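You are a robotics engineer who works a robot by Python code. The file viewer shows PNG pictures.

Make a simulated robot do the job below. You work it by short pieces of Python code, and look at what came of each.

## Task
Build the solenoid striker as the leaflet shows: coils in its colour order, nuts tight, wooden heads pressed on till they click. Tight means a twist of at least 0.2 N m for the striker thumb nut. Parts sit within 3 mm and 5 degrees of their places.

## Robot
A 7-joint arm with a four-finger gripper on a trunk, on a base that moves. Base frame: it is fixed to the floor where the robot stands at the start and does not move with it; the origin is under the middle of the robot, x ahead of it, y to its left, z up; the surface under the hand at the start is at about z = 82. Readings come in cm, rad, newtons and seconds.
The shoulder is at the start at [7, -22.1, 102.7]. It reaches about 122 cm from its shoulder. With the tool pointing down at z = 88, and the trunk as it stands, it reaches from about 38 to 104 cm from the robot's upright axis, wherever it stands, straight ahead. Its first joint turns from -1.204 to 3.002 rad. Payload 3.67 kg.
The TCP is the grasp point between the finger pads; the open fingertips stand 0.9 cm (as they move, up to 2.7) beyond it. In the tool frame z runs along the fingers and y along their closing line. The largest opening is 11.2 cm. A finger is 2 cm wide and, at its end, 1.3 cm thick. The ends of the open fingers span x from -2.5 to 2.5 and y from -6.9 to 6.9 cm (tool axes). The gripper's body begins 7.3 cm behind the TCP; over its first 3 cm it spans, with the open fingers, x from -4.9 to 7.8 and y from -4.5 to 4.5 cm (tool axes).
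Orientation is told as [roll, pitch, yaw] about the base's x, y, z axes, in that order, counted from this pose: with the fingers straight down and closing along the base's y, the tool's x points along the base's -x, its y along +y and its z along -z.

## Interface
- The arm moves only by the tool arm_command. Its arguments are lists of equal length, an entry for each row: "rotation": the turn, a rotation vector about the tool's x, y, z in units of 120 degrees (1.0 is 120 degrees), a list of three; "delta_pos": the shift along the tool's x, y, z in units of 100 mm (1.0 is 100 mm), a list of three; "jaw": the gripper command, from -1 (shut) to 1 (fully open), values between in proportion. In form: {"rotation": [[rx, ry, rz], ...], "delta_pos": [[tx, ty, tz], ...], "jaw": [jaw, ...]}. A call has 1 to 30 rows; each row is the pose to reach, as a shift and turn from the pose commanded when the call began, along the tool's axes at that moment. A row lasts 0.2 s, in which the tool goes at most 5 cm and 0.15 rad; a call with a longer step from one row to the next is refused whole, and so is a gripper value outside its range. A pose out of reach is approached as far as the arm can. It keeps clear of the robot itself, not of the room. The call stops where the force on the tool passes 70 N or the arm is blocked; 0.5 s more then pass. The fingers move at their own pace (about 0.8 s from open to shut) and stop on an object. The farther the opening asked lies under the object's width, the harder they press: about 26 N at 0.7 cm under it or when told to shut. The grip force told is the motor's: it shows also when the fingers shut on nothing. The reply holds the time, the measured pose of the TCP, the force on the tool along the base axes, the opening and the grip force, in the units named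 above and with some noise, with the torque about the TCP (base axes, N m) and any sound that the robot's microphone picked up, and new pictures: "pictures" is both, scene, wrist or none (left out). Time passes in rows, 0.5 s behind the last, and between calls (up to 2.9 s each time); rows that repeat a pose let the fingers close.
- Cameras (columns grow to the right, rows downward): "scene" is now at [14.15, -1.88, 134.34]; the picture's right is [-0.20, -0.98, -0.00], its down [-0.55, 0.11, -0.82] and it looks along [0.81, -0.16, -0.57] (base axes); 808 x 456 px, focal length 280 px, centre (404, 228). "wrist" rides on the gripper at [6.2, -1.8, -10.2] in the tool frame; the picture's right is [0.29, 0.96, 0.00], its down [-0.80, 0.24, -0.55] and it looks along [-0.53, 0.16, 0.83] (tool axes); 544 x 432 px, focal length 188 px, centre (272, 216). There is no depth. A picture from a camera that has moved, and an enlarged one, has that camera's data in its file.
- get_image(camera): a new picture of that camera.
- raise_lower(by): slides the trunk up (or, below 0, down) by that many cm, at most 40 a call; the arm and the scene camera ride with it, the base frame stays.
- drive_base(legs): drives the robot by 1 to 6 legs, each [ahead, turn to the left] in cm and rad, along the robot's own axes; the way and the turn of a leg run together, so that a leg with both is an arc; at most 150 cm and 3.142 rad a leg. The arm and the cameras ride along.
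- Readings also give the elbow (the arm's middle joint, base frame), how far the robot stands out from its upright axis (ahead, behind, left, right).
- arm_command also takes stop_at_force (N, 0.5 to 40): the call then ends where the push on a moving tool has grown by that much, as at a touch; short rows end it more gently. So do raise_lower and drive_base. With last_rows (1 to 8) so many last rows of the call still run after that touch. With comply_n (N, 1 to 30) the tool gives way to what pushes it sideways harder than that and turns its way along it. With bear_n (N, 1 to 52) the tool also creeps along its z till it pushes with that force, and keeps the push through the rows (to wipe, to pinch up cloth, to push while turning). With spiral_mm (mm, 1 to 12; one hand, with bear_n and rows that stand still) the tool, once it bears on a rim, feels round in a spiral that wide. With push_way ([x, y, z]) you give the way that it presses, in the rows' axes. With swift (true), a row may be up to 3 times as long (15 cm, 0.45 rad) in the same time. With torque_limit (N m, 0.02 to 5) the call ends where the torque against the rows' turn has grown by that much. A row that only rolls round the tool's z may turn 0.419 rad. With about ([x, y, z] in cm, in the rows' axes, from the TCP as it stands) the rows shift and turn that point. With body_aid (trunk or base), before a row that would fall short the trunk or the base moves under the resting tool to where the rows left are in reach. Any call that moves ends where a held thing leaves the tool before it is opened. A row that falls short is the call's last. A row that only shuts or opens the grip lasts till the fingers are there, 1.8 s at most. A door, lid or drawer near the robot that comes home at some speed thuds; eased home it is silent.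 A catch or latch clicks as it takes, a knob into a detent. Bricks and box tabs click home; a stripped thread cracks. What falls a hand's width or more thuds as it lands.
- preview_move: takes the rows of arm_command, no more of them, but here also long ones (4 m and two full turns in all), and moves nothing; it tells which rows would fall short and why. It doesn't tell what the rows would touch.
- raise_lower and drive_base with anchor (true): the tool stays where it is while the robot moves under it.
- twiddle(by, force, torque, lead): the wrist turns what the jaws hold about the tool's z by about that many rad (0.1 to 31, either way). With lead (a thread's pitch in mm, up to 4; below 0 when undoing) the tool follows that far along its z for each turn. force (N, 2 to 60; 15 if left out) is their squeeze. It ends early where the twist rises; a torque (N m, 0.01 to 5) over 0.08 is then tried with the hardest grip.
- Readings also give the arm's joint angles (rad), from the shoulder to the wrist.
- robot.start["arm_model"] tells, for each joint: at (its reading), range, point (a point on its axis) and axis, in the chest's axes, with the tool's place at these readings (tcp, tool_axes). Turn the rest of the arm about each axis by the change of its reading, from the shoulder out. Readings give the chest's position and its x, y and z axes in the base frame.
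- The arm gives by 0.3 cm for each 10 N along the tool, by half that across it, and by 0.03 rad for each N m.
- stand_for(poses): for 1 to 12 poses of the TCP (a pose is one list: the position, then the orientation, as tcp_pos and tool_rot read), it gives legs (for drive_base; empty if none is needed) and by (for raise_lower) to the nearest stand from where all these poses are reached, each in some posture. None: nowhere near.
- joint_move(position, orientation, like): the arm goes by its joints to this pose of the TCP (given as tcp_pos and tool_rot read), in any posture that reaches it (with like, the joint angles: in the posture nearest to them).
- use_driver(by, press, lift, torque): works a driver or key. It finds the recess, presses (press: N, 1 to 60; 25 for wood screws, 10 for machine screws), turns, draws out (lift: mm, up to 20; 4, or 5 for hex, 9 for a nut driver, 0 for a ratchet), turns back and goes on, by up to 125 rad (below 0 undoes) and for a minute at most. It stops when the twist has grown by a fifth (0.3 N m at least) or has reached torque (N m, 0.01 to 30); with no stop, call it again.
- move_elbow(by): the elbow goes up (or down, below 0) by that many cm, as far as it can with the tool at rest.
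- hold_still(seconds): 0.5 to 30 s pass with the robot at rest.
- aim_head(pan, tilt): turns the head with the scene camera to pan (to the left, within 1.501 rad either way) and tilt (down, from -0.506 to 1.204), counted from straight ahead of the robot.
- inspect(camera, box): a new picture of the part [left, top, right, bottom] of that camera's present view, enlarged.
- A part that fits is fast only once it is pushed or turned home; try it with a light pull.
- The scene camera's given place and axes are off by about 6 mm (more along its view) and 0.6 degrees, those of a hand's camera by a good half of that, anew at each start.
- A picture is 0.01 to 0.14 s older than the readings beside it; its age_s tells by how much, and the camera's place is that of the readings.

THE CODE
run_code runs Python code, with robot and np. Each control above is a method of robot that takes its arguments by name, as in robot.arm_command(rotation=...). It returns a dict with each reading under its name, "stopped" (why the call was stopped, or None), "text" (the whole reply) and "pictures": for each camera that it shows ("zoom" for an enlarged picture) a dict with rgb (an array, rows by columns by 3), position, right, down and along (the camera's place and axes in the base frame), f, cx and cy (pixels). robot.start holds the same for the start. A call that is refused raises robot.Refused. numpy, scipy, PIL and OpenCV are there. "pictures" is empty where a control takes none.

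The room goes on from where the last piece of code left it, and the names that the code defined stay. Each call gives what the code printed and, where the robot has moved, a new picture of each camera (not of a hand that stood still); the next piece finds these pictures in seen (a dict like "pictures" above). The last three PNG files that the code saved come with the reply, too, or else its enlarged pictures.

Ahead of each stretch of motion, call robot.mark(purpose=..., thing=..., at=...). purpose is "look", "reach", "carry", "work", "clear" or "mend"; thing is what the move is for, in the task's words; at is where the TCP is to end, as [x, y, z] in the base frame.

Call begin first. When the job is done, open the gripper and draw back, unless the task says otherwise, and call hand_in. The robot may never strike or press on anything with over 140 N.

Request:
begin()

```text
The code runs in /workdir/runs/start0.
clock: 0.0
tcp_pos: [65.85, -22.98, 104.87]
tool_rot: [0.0, 0.0, 0.0]
ft_force: [0.3, -0.6, 0.1]
torque: [0.01, -0.01, -0.01]
width: 11.2
gripper_force: 0.0
joint angles: [2.864, 0.122, 0.08, 1.913, -0.171, -0.965, 0.141]
elbow: [24.85, -28.36, 151.17]
trunk travel left (down, up): [-47.5, 36.5]
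robot x, y, heading: [0.13, -0.18, -0.003]
stands out: [71.7, 28.0, 30.0, 34.9]
chest position: [-0.04, -0.03, 102.63]
chest axes: [[1.0, 0.0, -0.0001], [0.0, 1.0, 0.0003], [0.0001, -0.0003, 1.0]]
head pan, tilt: [-0.199, 0.6]
at 0 s; pictures: scene, wrist
```

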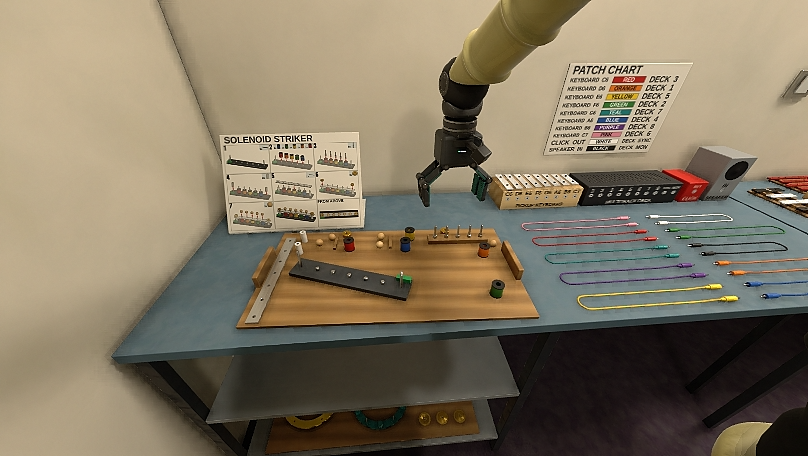

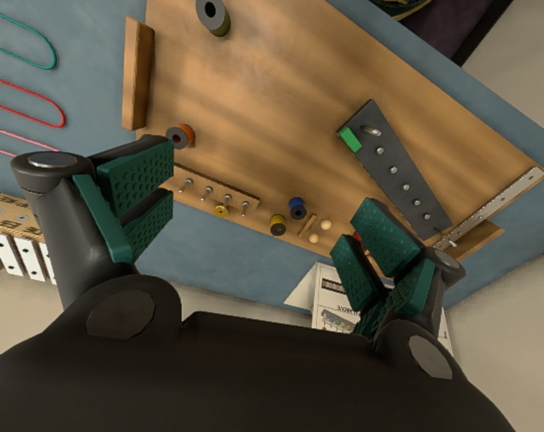

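```python
from PIL import Image
import os
print(robot.start.keys())
print(robot.start['arm_model'])
def save(p,name,scale=1):
    im=Image.fromarray(p['rgb'])
    if scale!=1: im=im.resize((int(im.width*scale),int(im.height*scale)),Image.LANCZOS)
    im.save(name)
r=robot.inspect(camera='scene',box=[215,125,375,240])
print(r['text']); z=r['pictures']['zoom']; print({k:v for k,v in z.items() if k!='rgb'}, z['rgb'].shape)
save(z,'leaf.png')
r=robot.inspect(camera='scene',box=[230,215,390,335]); save(r['pictures']['zoom'],'t1.png')
r=robot.inspect(camera='scene',box=[380,215,540,335]); save(r['pictures']['zoom'],'t2.png')
```

```text
dict_keys(['stopped', 'text', 'clock', 'tcp_pos', 'tool_rot', 'ft_force', 'torque', 'width', 'gripper_force', 'joint angles', 'elbow', 'trunk travel left (down, up)', 'robot x, y, heading', 'stands out', 'chest position', 'chest axes', 'head pan, tilt', 'pictures', 'arm_model'])
{'at': [2.86374, 0.12252, 0.08011, 1.91253, -0.17122, -0.96534, 0.1419], 'range': [[-1.15192, 2.96706], [-0.40143, 2.56563], [-2.56563, 2.56563], [0.03491, 2.51327], [-2.86234, 2.86234], [-2.00713, 2.00713], [-3.00197, 3.00197]], 'point': [[6.99, -13.58, 0.01], [6.99, -22.12, 0.02], [11.23, -24.02, 14.91], [24.65, -28.17, 48.69], [39.27, -26.72, 42.92], [65.86, -22.94, 24.36], [65.86, -22.95, 18.86]], 'axis': [[0.0, -1.0, 0.0003], [0.9617, -0.0001, -0.2741], [0.2721, -0.122, 0.9545], [-0.0436, 0.9894, 0.1389], [0.8145, 0.1157, -0.5685], [0.1415, -0.9899, 0.0014], [0.001, -0.0012, -1.0]], 'slides': [False, False, False, False, False, False, False], 'tcp': [65.88, -22.97, 2.21], 'tool_axes': [[-1.0, -0.0001, -0.001], [-0.0001, 1.0, -0.0012], [0.001, -0.0012, -1.0]]}
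3.97 times; it has an f, cx and cy of its own
{'position': array([ 14.15,  -1.88, 134.34]), 'right': array([-1.976e-01, -9.803e-01, -3.000e-04]), 'down': array([-0.5543,  0.112 , -0.8247]), 'along': array([ 0.8085, -0.1628, -0.5655]), 'f': 1112.0, 'cx': 836.2, 'cy': 408.4, 'age_s': 0.101} (456, 808, 3)
at 0 s; pictures: leaf.png, t1.png, t2.png
```

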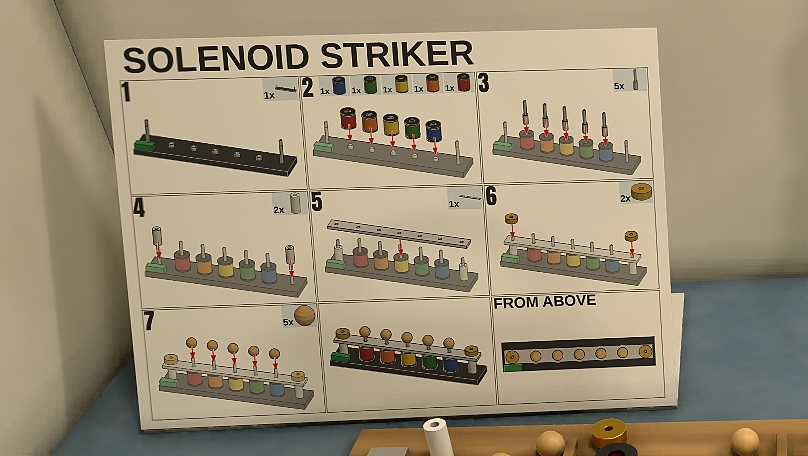

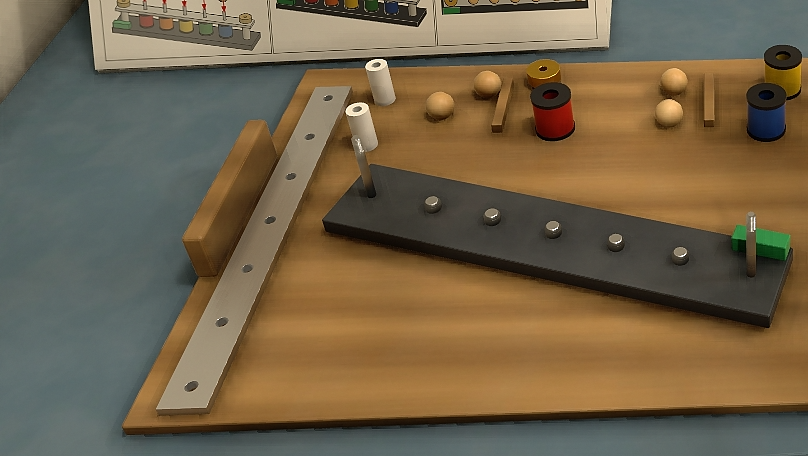

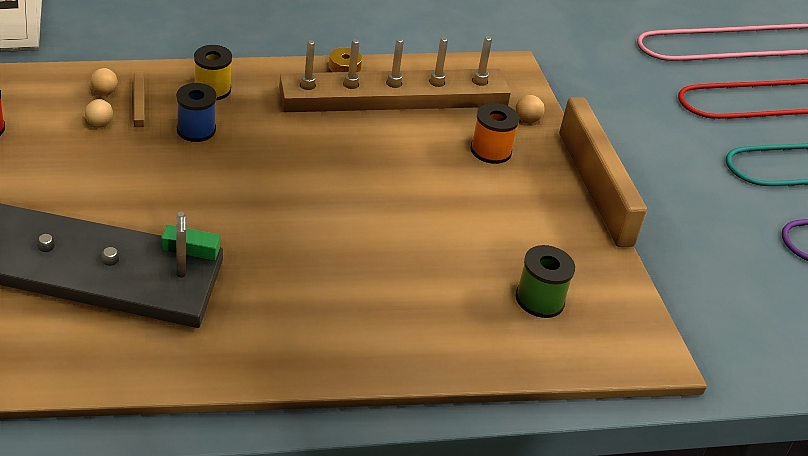

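```python
def zoom(box,name,cam='scene',scale=1):
    r=robot.inspect(camera=cam,box=box); z=r['pictures']['zoom']; save(z,name,scale); return z
zoom([218,140,318,196],'l1.png',scale=2)
zoom([268,140,368,196],'l2.png',scale=2)
zoom([220,172,320,232],'l3.png',scale=2)
```

```text
at 0 s; pictures: l1.png, l2.png, l3.png
```

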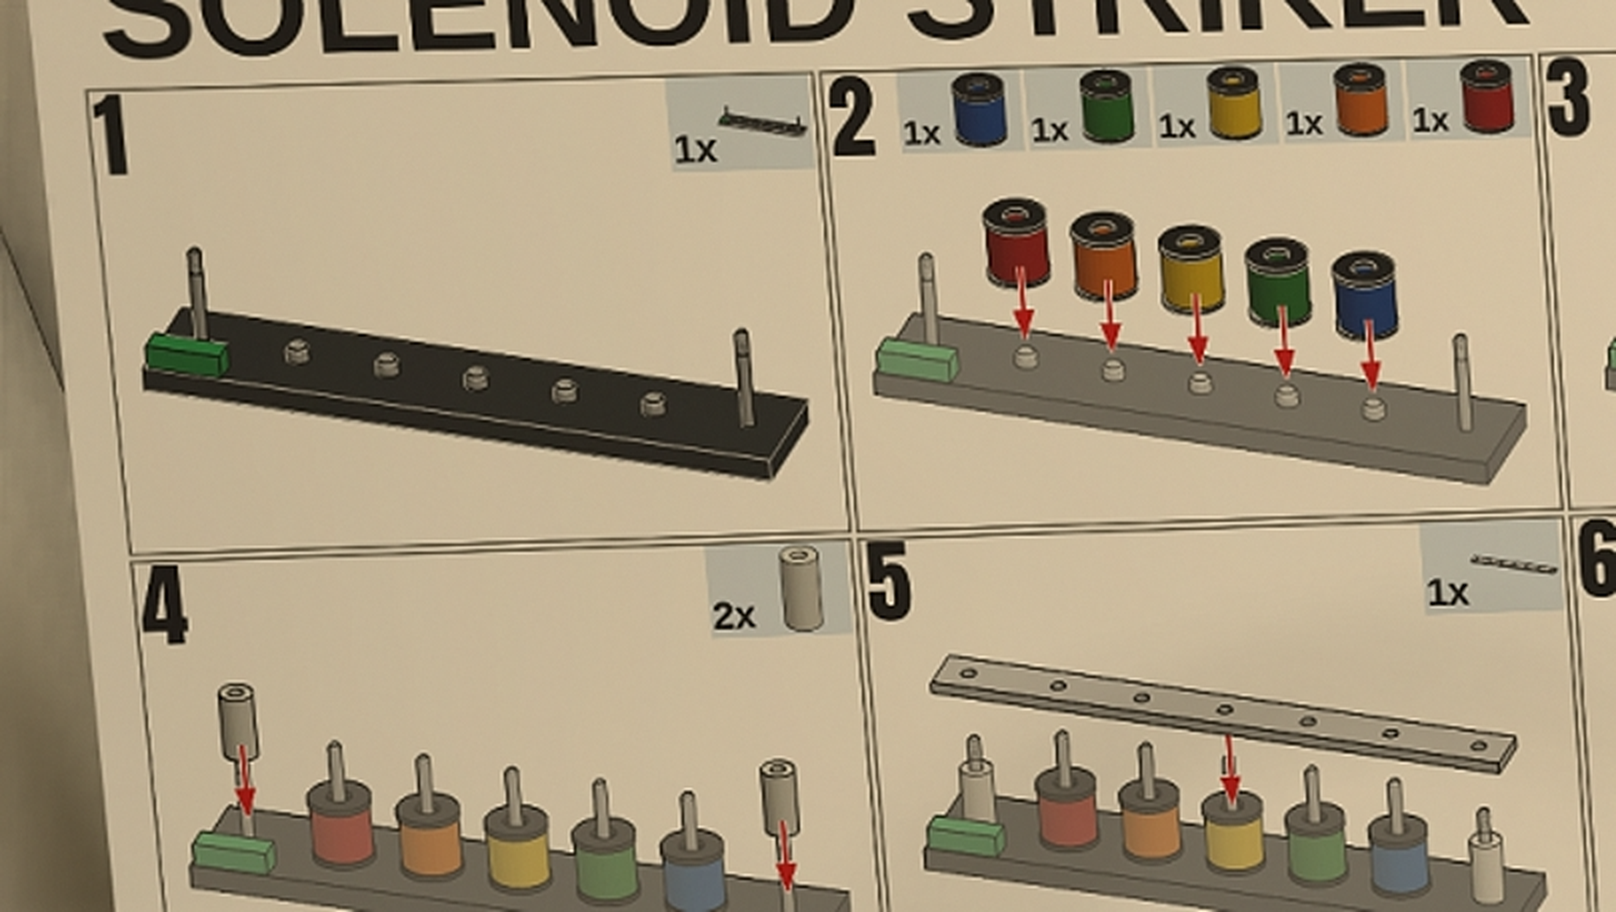

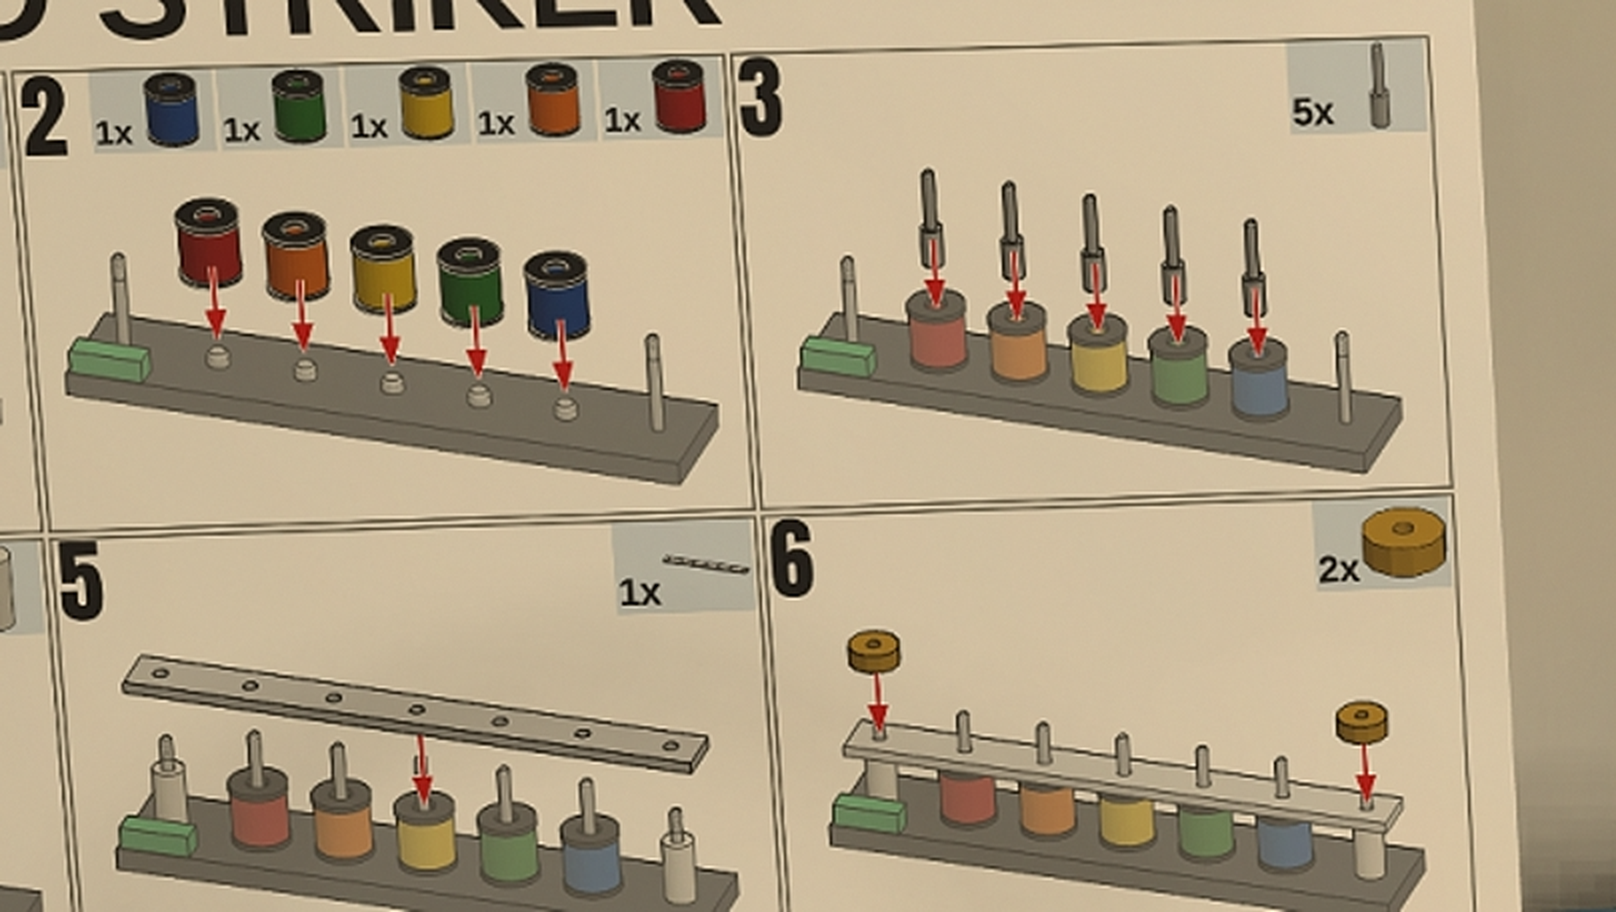

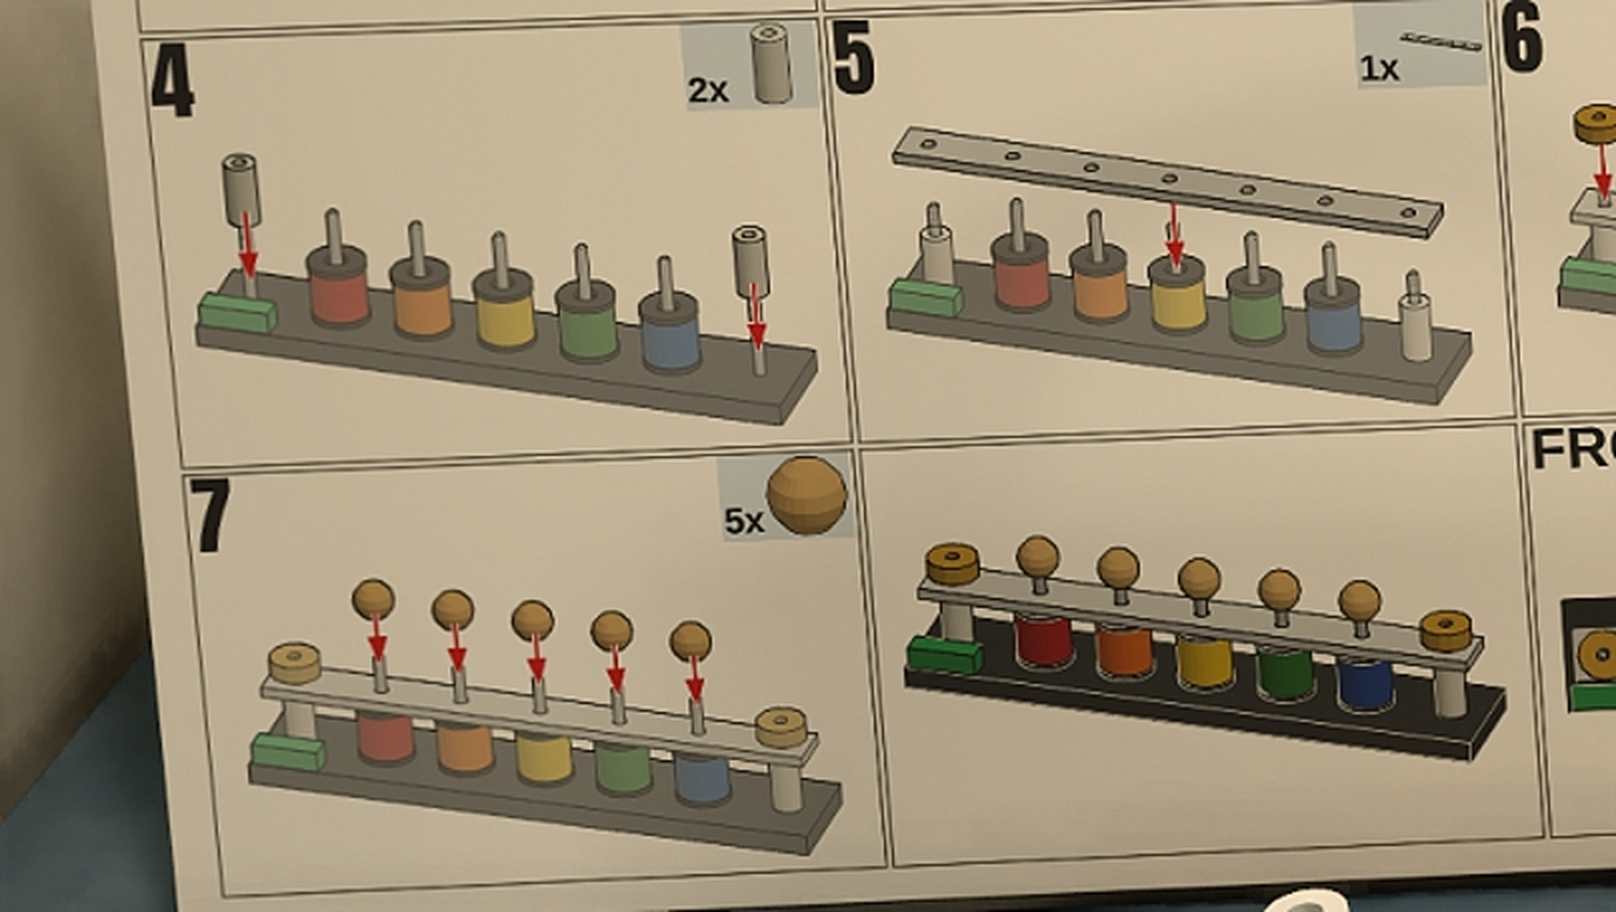

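```python
zoom([268,172,368,232],'l4.png',scale=2)
zoom([280,220,380,280],'p1.png',scale=2)
zoom([410,215,510,275],'p2.png',scale=2)
```

```text
at 0 s; pictures: l4.png, p1.png, p2.png
```

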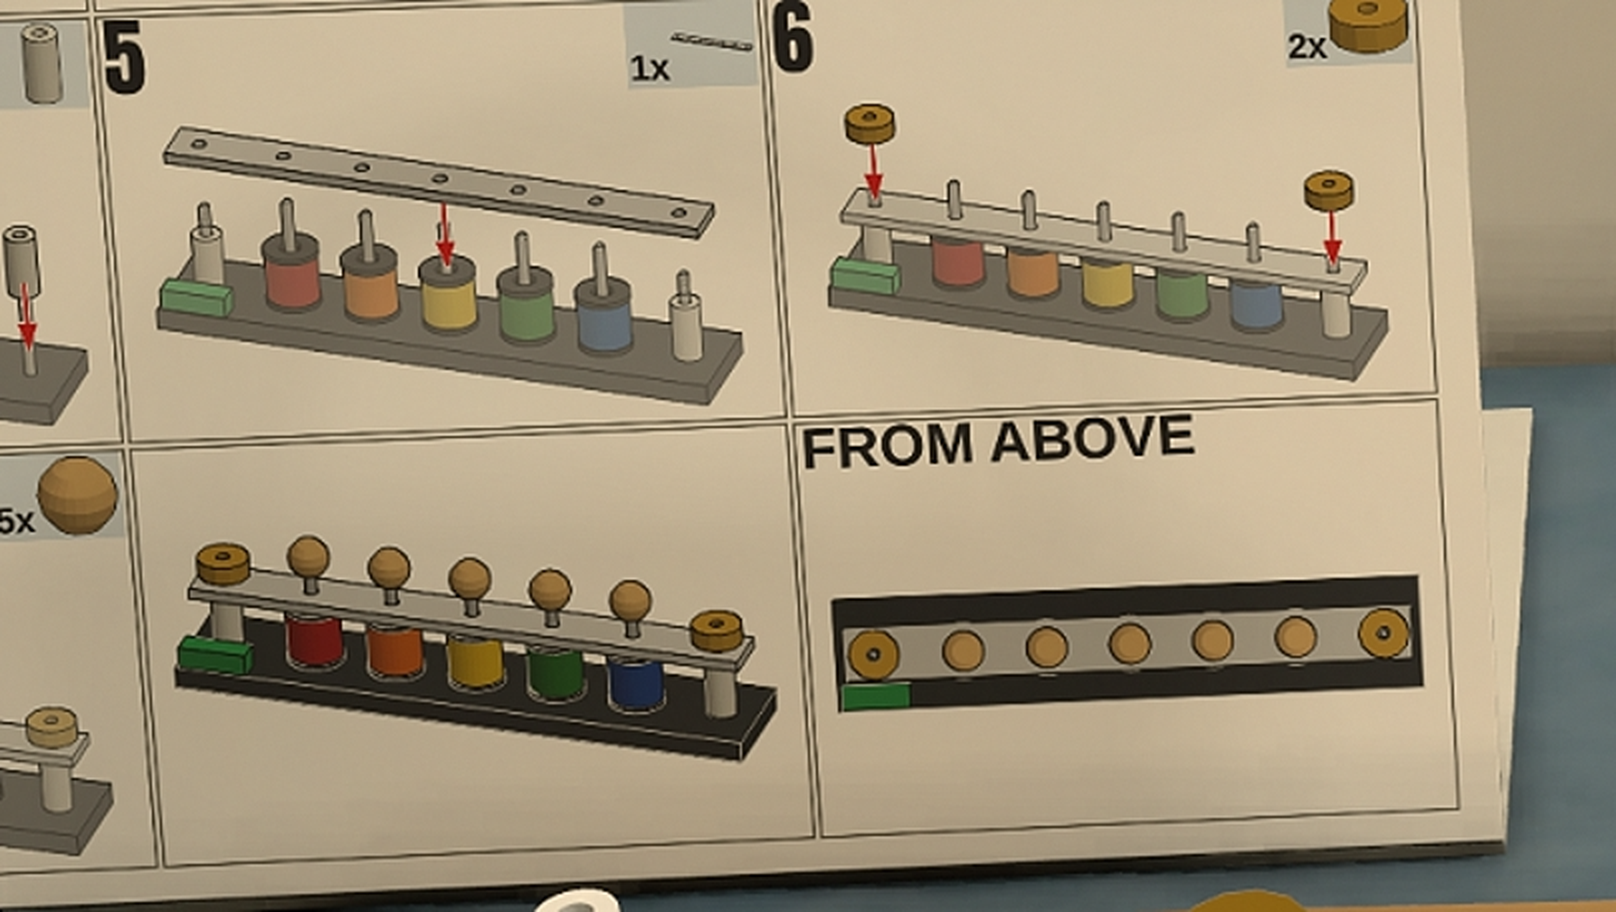

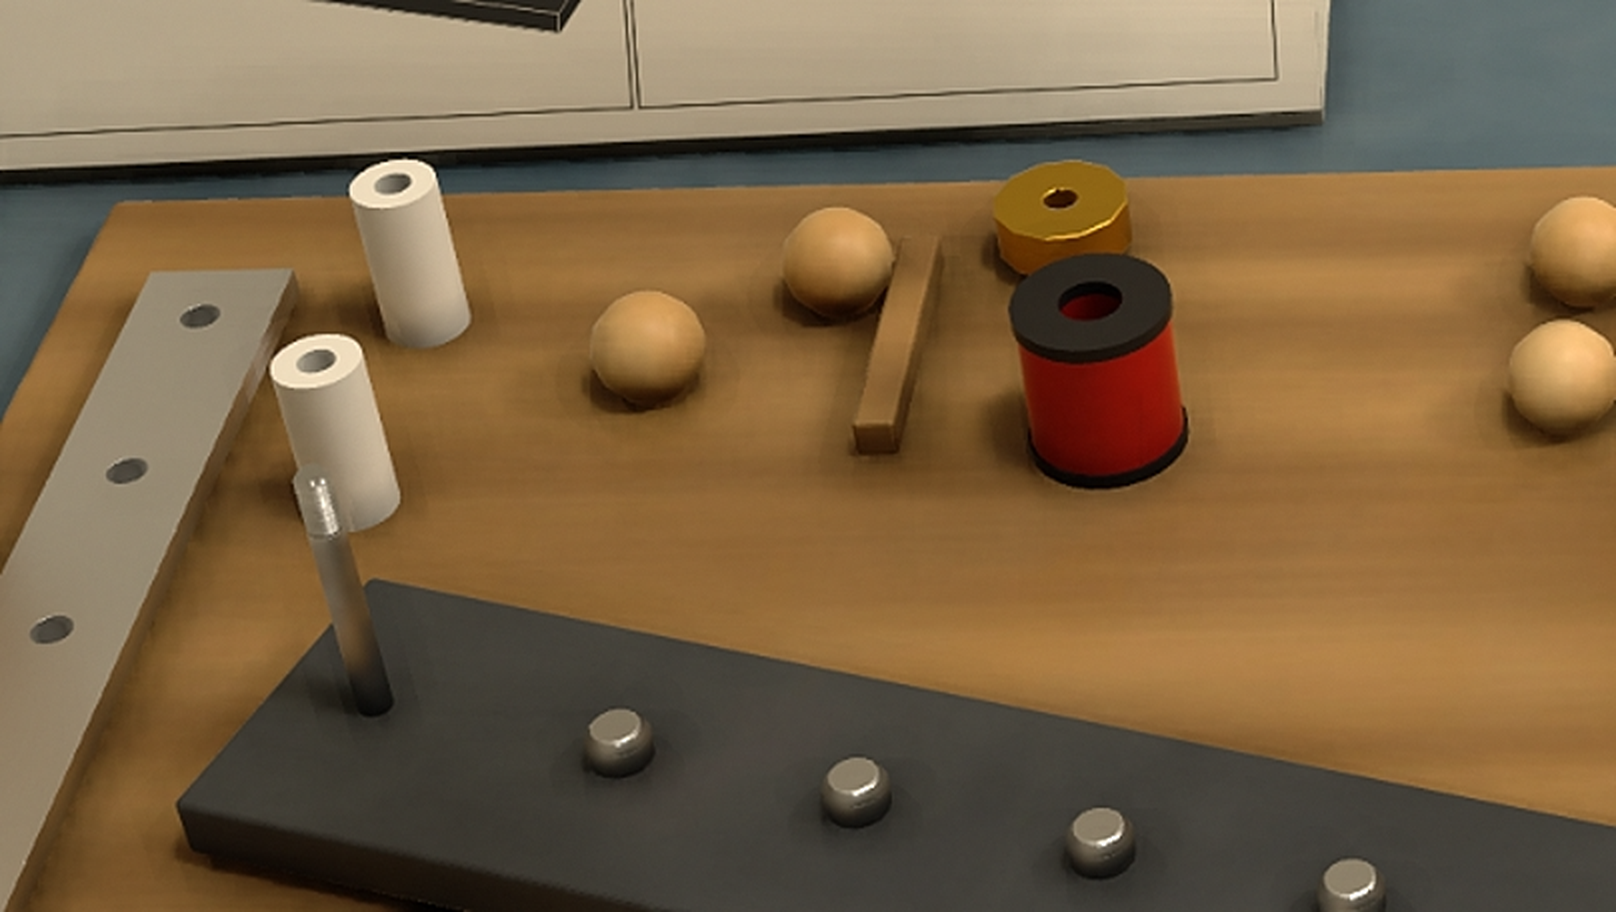

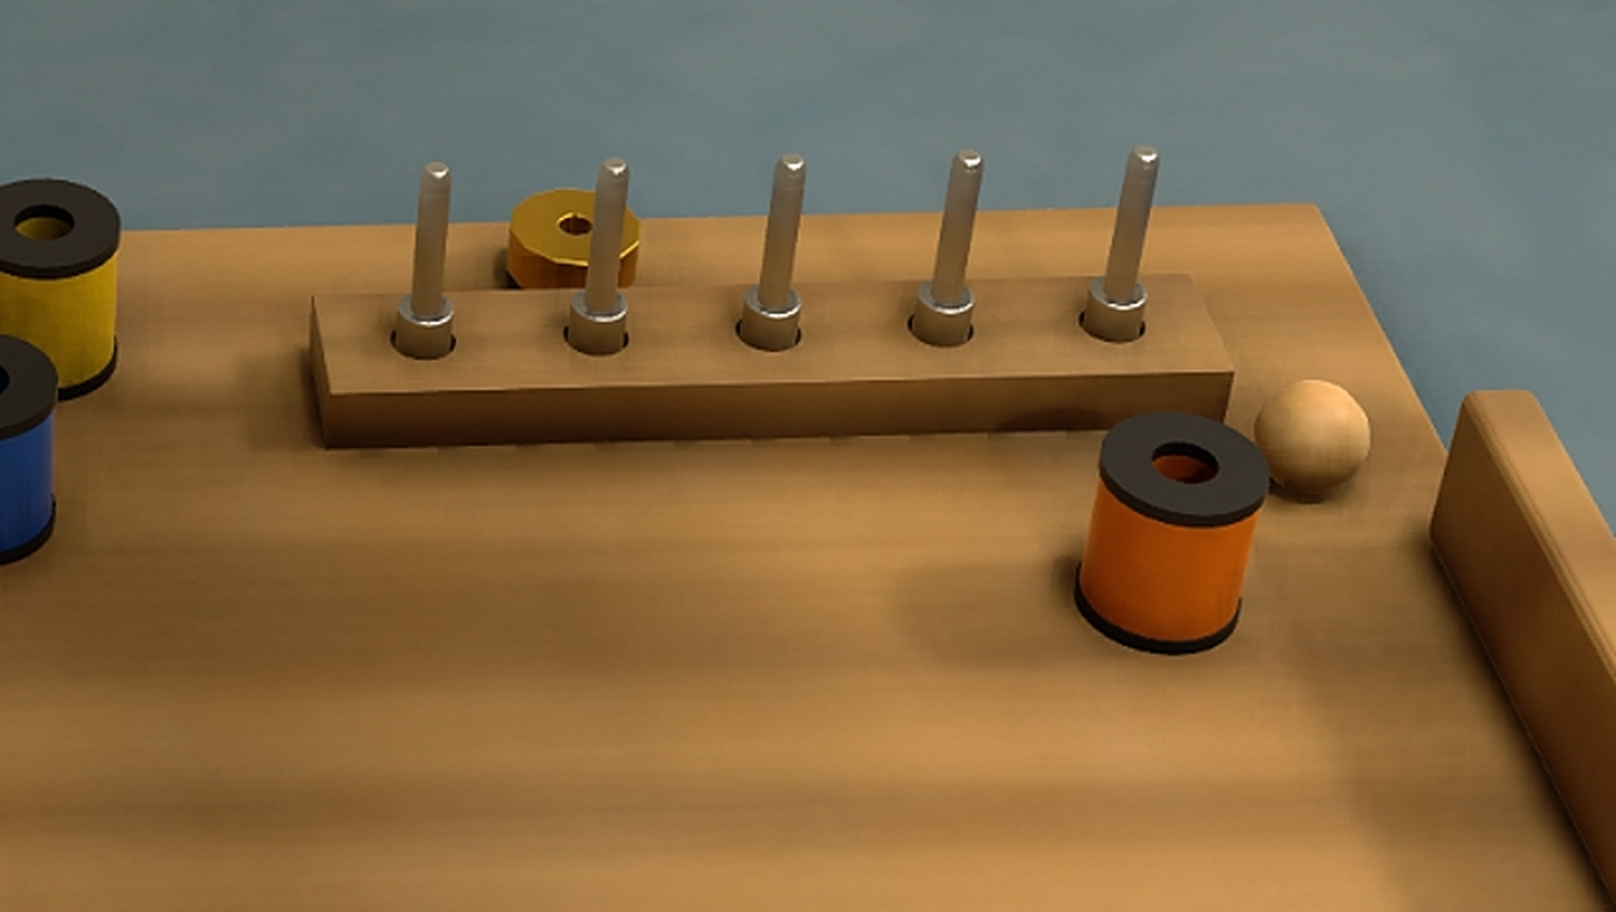

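```python
zoom([400,130,520,215],'g1.png',scale=1.5)
z=zoom([0,100,272,316],'g2.png',cam='wrist',scale=2)
z=zoom([272,130,544,346],'g3.png',cam='wrist',scale=2)
print({k:v for k,v in z.items() if k!='rgb'}, z['rgb'].shape)
for c in ['scene','wrist']:
    print({k:v for k,v in robot.start['pictures'][c].items() if k!='rgb'})
import inspect as _i
print([m for m in dir(robot) if not m.startswith('_')])
```

```text
{'position': array([ 59.79, -24.88, 115.09]), 'right': array([-2.877e-01,  9.577e-01, -7.000e-04]), 'down': array([0.7976, 0.2399, 0.5534]), 'along': array([ 0.5302,  0.1586, -0.8329]), 'f': 375.6, 'cx': 0.0, 'cy': 172.0, 'age_s': 0.102} (432, 544, 3)
{'position': array([ 14.15,  -1.88, 134.34]), 'right': array([-1.976e-01, -9.803e-01, -3.000e-04]), 'down': array([-0.5543,  0.112 , -0.8247]), 'along': array([ 0.8085, -0.1628, -0.5655]), 'f': 280.4, 'cx': 404.0, 'cy': 228.0, 'age_s': 0.101}
{'position': array([ 59.79, -24.88, 115.09]), 'right': array([-2.877e-01,  9.577e-01, -7.000e-04]), 'down': array([0.7976, 0.2399, 0.5534]), 'along': array([ 0.5302,  0.1586, -0.8329]), 'f': 187.8, 'cx': 272.0, 'cy': 216.0, 'age_s': 0.102}
['Refused', 'start']
at 0 s; pictures: g1.png, g2.png, g3.png
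```

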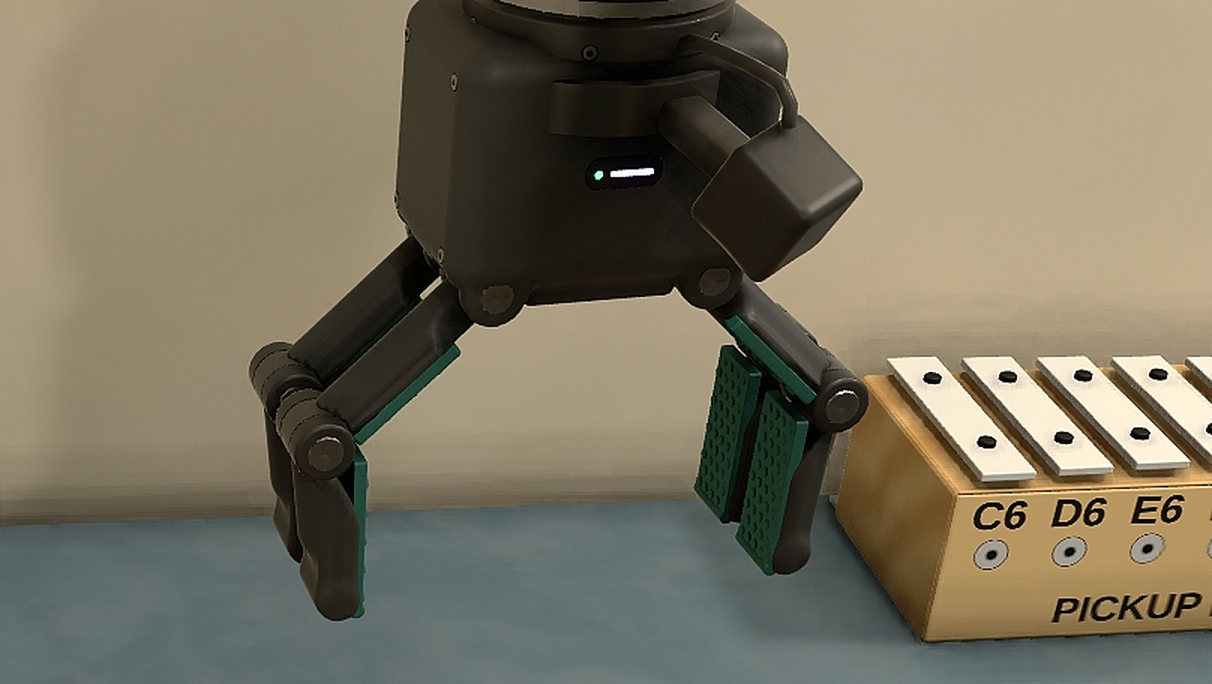

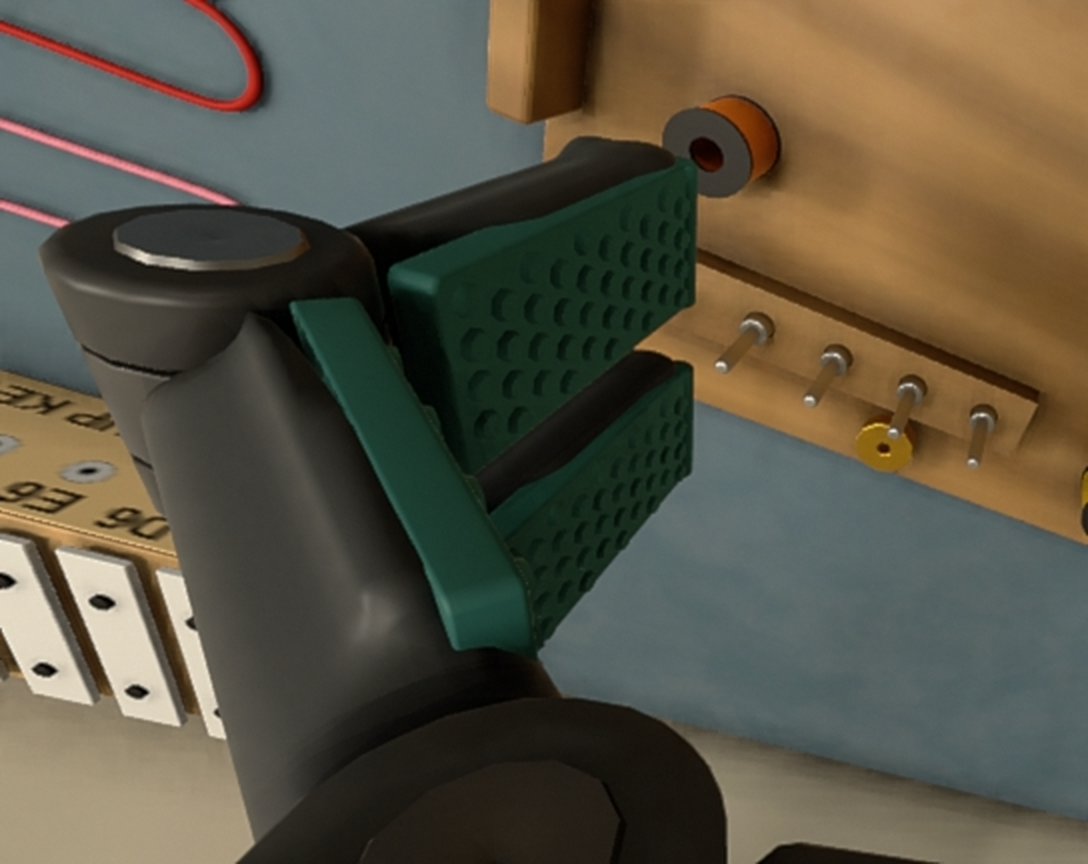

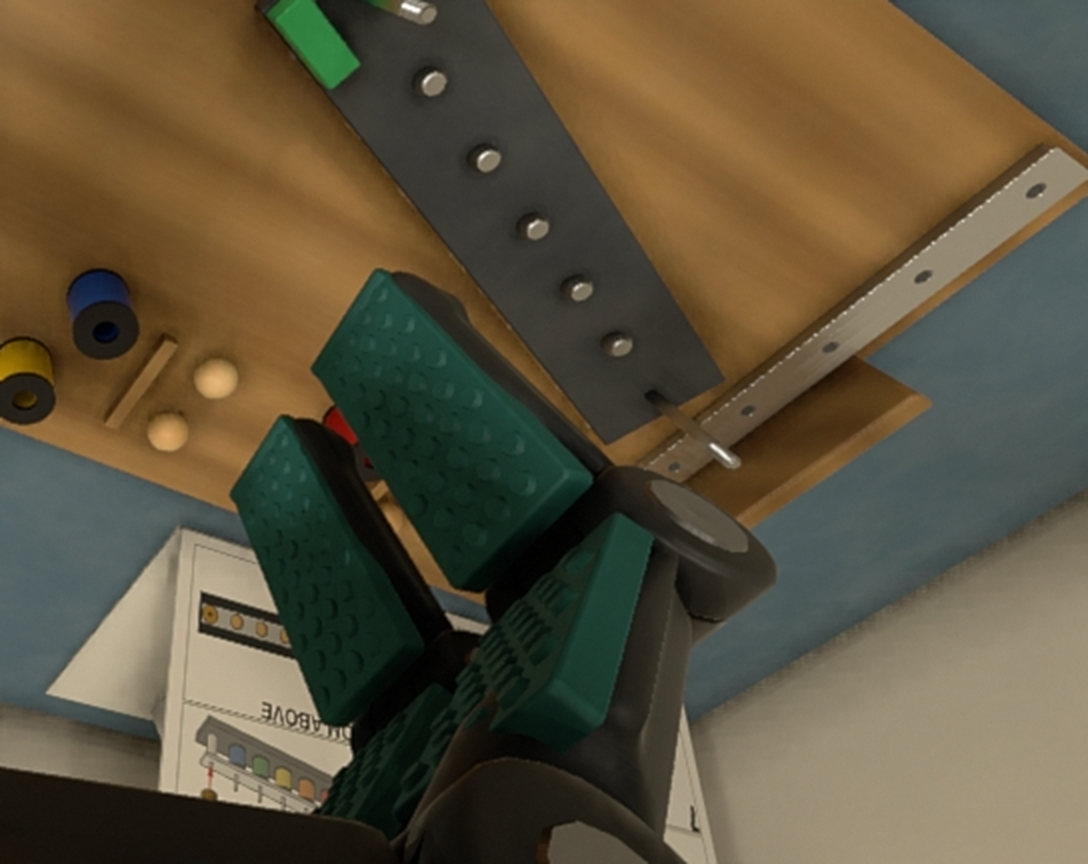

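```python
import cv2, pickle, time
from scipy.spatial.transform import Rotation as Rot
from scipy.optimize import least_squares
from scipy import ndimage as ndi
from PIL import ImageDraw
np.set_printoptions(precision=3,suppress=True,linewidth=160)
R0=np.diag([-1.,1,-1])
def Rof(rpy): return Rot.from_euler('xyz',rpy).as_matrix()@R0
def rpy_of(R): return Rot.from_matrix(R@R0.T).as_euler('xyz')
def camR(p): 
    M=np.array([p['right'],p['down'],p['along']]).T
    U,_,Vt=np.linalg.svd(M); return U@Vt
def ray0(p,uv):
    d=camR(p)@np.array([(uv[0]-p['cx'])/p['f'],(uv[1]-p['cy'])/p['f'],1]); return np.array(p['position']),d/np.linalg.norm(d)
def bp0(p,uv,z):
    o,d=ray0(p,uv); return o+d*(z-o[2])/d[2]
def tri(rays):
    A=np.zeros((3,3));b=np.zeros(3)
    for o,d in rays:
        M=np.eye(3)-np.outer(d,d);A+=M;b+=M@o
    X=np.linalg.solve(A,b); return X,[np.linalg.norm(np.cross(X-o,d)) for o,d in rays]
S0=robot.start['pictures']['scene'];W0=robot.start['pictures']['wrist']
pairs={'green':((498,283),(210,9)),'orange':((484,245.5),(177,138)),'blue':((405.5,239.5),(298,213)),'yellow':((410,229),(278,229)),
'peg1':((383,278),(380,151)),'peg5':((318,268),(427,216)),'nut2':((445,228.5),(221,211)),'ballA':((380,243.5),(326,225))}
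for k,(a,b) in pairs.items():
    print(k,tri([ray0(S0,a),ray0(W0,b)]))
for i in range(3):
    r=robot.get_image(camera='wrist'); print(r.keys(), r['text']); print({k:v for k,v in r['pictures']['wrist'].items() if k!='rgb'})
```

```text
green (array([ 55.047, -32.612,  87.373]), [np.float64(0.37993157610281003), np.float64(0.37993157610282596)])
orange (array([ 68.934, -35.608,  87.214]), [np.float64(0.431534492399773), np.float64(0.43153449239976693)])
blue (array([ 76.08 , -14.989,  86.782]), [np.float64(0.2728925830334589), np.float64(0.27289258303345815)])
yellow (array([ 80.508, -17.32 ,  86.986]), [np.float64(0.3599608461603082), np.float64(0.35996084616030216)])
peg1 (array([62.536, -6.849, 86.306]), [np.float64(0.4433417848535243), np.float64(0.4433417848535229)])
peg5 (array([70.31 ,  8.987, 85.562]), [np.float64(0.19002665010193145), np.float64(0.19002665010191577)])
nut2 (array([ 80.237, -28.263,  85.966]), [np.float64(0.40489361219019365), np.float64(0.4048936121901805)])
ballA (array([78.283, -7.901, 84.766]), [np.float64(0.2532204560206428), np.float64(0.25322045602063453)])
dict_keys(['stopped', 'text', 'taken', 'pictures']) taken
{'position': array([ 59.79, -24.88, 115.09]), 'right': array([-0.288,  0.958, -0.001]), 'down': array([0.798, 0.24 , 0.553]), 'along': array([ 0.53 ,  0.159, -0.833]), 'f': 187.8, 'cx': 272.0, 'cy': 216.0, 'age_s': 0.102}
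dict_keys(['stopped', 'text', 'taken', 'pictures']) taken
{'position': array([ 59.79, -24.88, 115.09]), 'right': array([-0.288,  0.958, -0.001]), 'down': array([0.798, 0.24 , 0.553]), 'along': array([ 0.53 ,  0.159, -0.833]), 'f': 187.8, 'cx': 272.0, 'cy': 216.0, 'age_s': 0.102}
dict_keys(['stopped', 'text', 'taken', 'pictures']) taken
{'position': array([ 59.79, -24.88, 115.09]), 'right': array([-0.288,  0.958, -0.001]), 'down': array([0.798, 0.24 , 0.553]), 'along': array([ 0.53 ,  0.159, -0.833]), 'f': 187.8, 'cx': 272.0, 'cy': 216.0, 'age_s': 0.102}
at 0 s; pictures: none, as the robot has not moved
```

```python
SZ={'scene':(808,456),'wrist':(544,432)}
def mosaic(cam,box,k=4):
    """stitched picture of box at k-fold magnification"""
    W,H=SZ[cam]; l,t,r_,b=box
    tw,th=W/k,H/k
    nx=max(1,int(np.ceil((r_-l)/(tw-2)))); ny=max(1,int(np.ceil((b-t)/(th-2))))
    out=np.zeros((int((b-t)*k),int((r_-l)*k),3),np.uint8); P=None
    for j in range(ny):
        for i in range(nx):
            x0=min(l+i*(tw-2),W-tw); y0=min(t+j*(th-2),H-th)
            z=robot.inspect(camera=cam,box=[x0,y0,x0+tw,y0+th])['pictures']['zoom']
            if P is None:
                P={kk:z[kk] for kk in ['position','right','down','along','age_s']}
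                P['f']=z['f']; P['cx']=(W/2-l)*k; P['cy']=(H/2-t)*k
            s=P['f']/z['f']
            M=np.array([[s,0,P['cx']-s*z['cx']+0.5*s-0.5],[0,s,P['cy']-s*z['cy']+0.5*s-0.5]])
            w=cv2.warpAffine(z['rgb'],M,(out.shape[1],out.shape[0]),flags=cv2.INTER_CUBIC,borderMode=cv2.BORDER_REPLICATE)
            m=cv2.warpAffine(np.ones((H,W),np.uint8),M,(out.shape[1],out.shape[0]),flags=cv2.INTER_NEAREST)>0
            out[m]=w[m]
    P['rgb']=out; P['cam']=cam; return P
t=time.time()
for box in [[230,215,230+808/6,215+76],[230.3,215.2,230.3+808/6,215.2+76]]:
    z=robot.inspect(camera='scene',box=box)['pictures']['zoom']; print(z['f'],z['cx'],z['cy'],time.time()-t)
MS0=mosaic('scene',[225,210,545,340],6); print(time.time()-t)
MW0=mosaic('wrist',[110,0,544,290],4); print(time.time()-t)
save(MS0,'ms.png'); save(MW0,'mw.png')
print(MS0['f'],MS0['cx'],MS0['cy'],MW0['f'],MW0['cx'],MW0['cy'])
```

```text
1682.2 1043.7 78.0 1.408714771270752
1682.2 1041.9 76.8 2.5813496112823486
9.599766969680786
21.682276487350464
1682.2 1074.0 108.0 751.2 648.0 864.0
at 0 s; pictures: ms.png, mw.png
```

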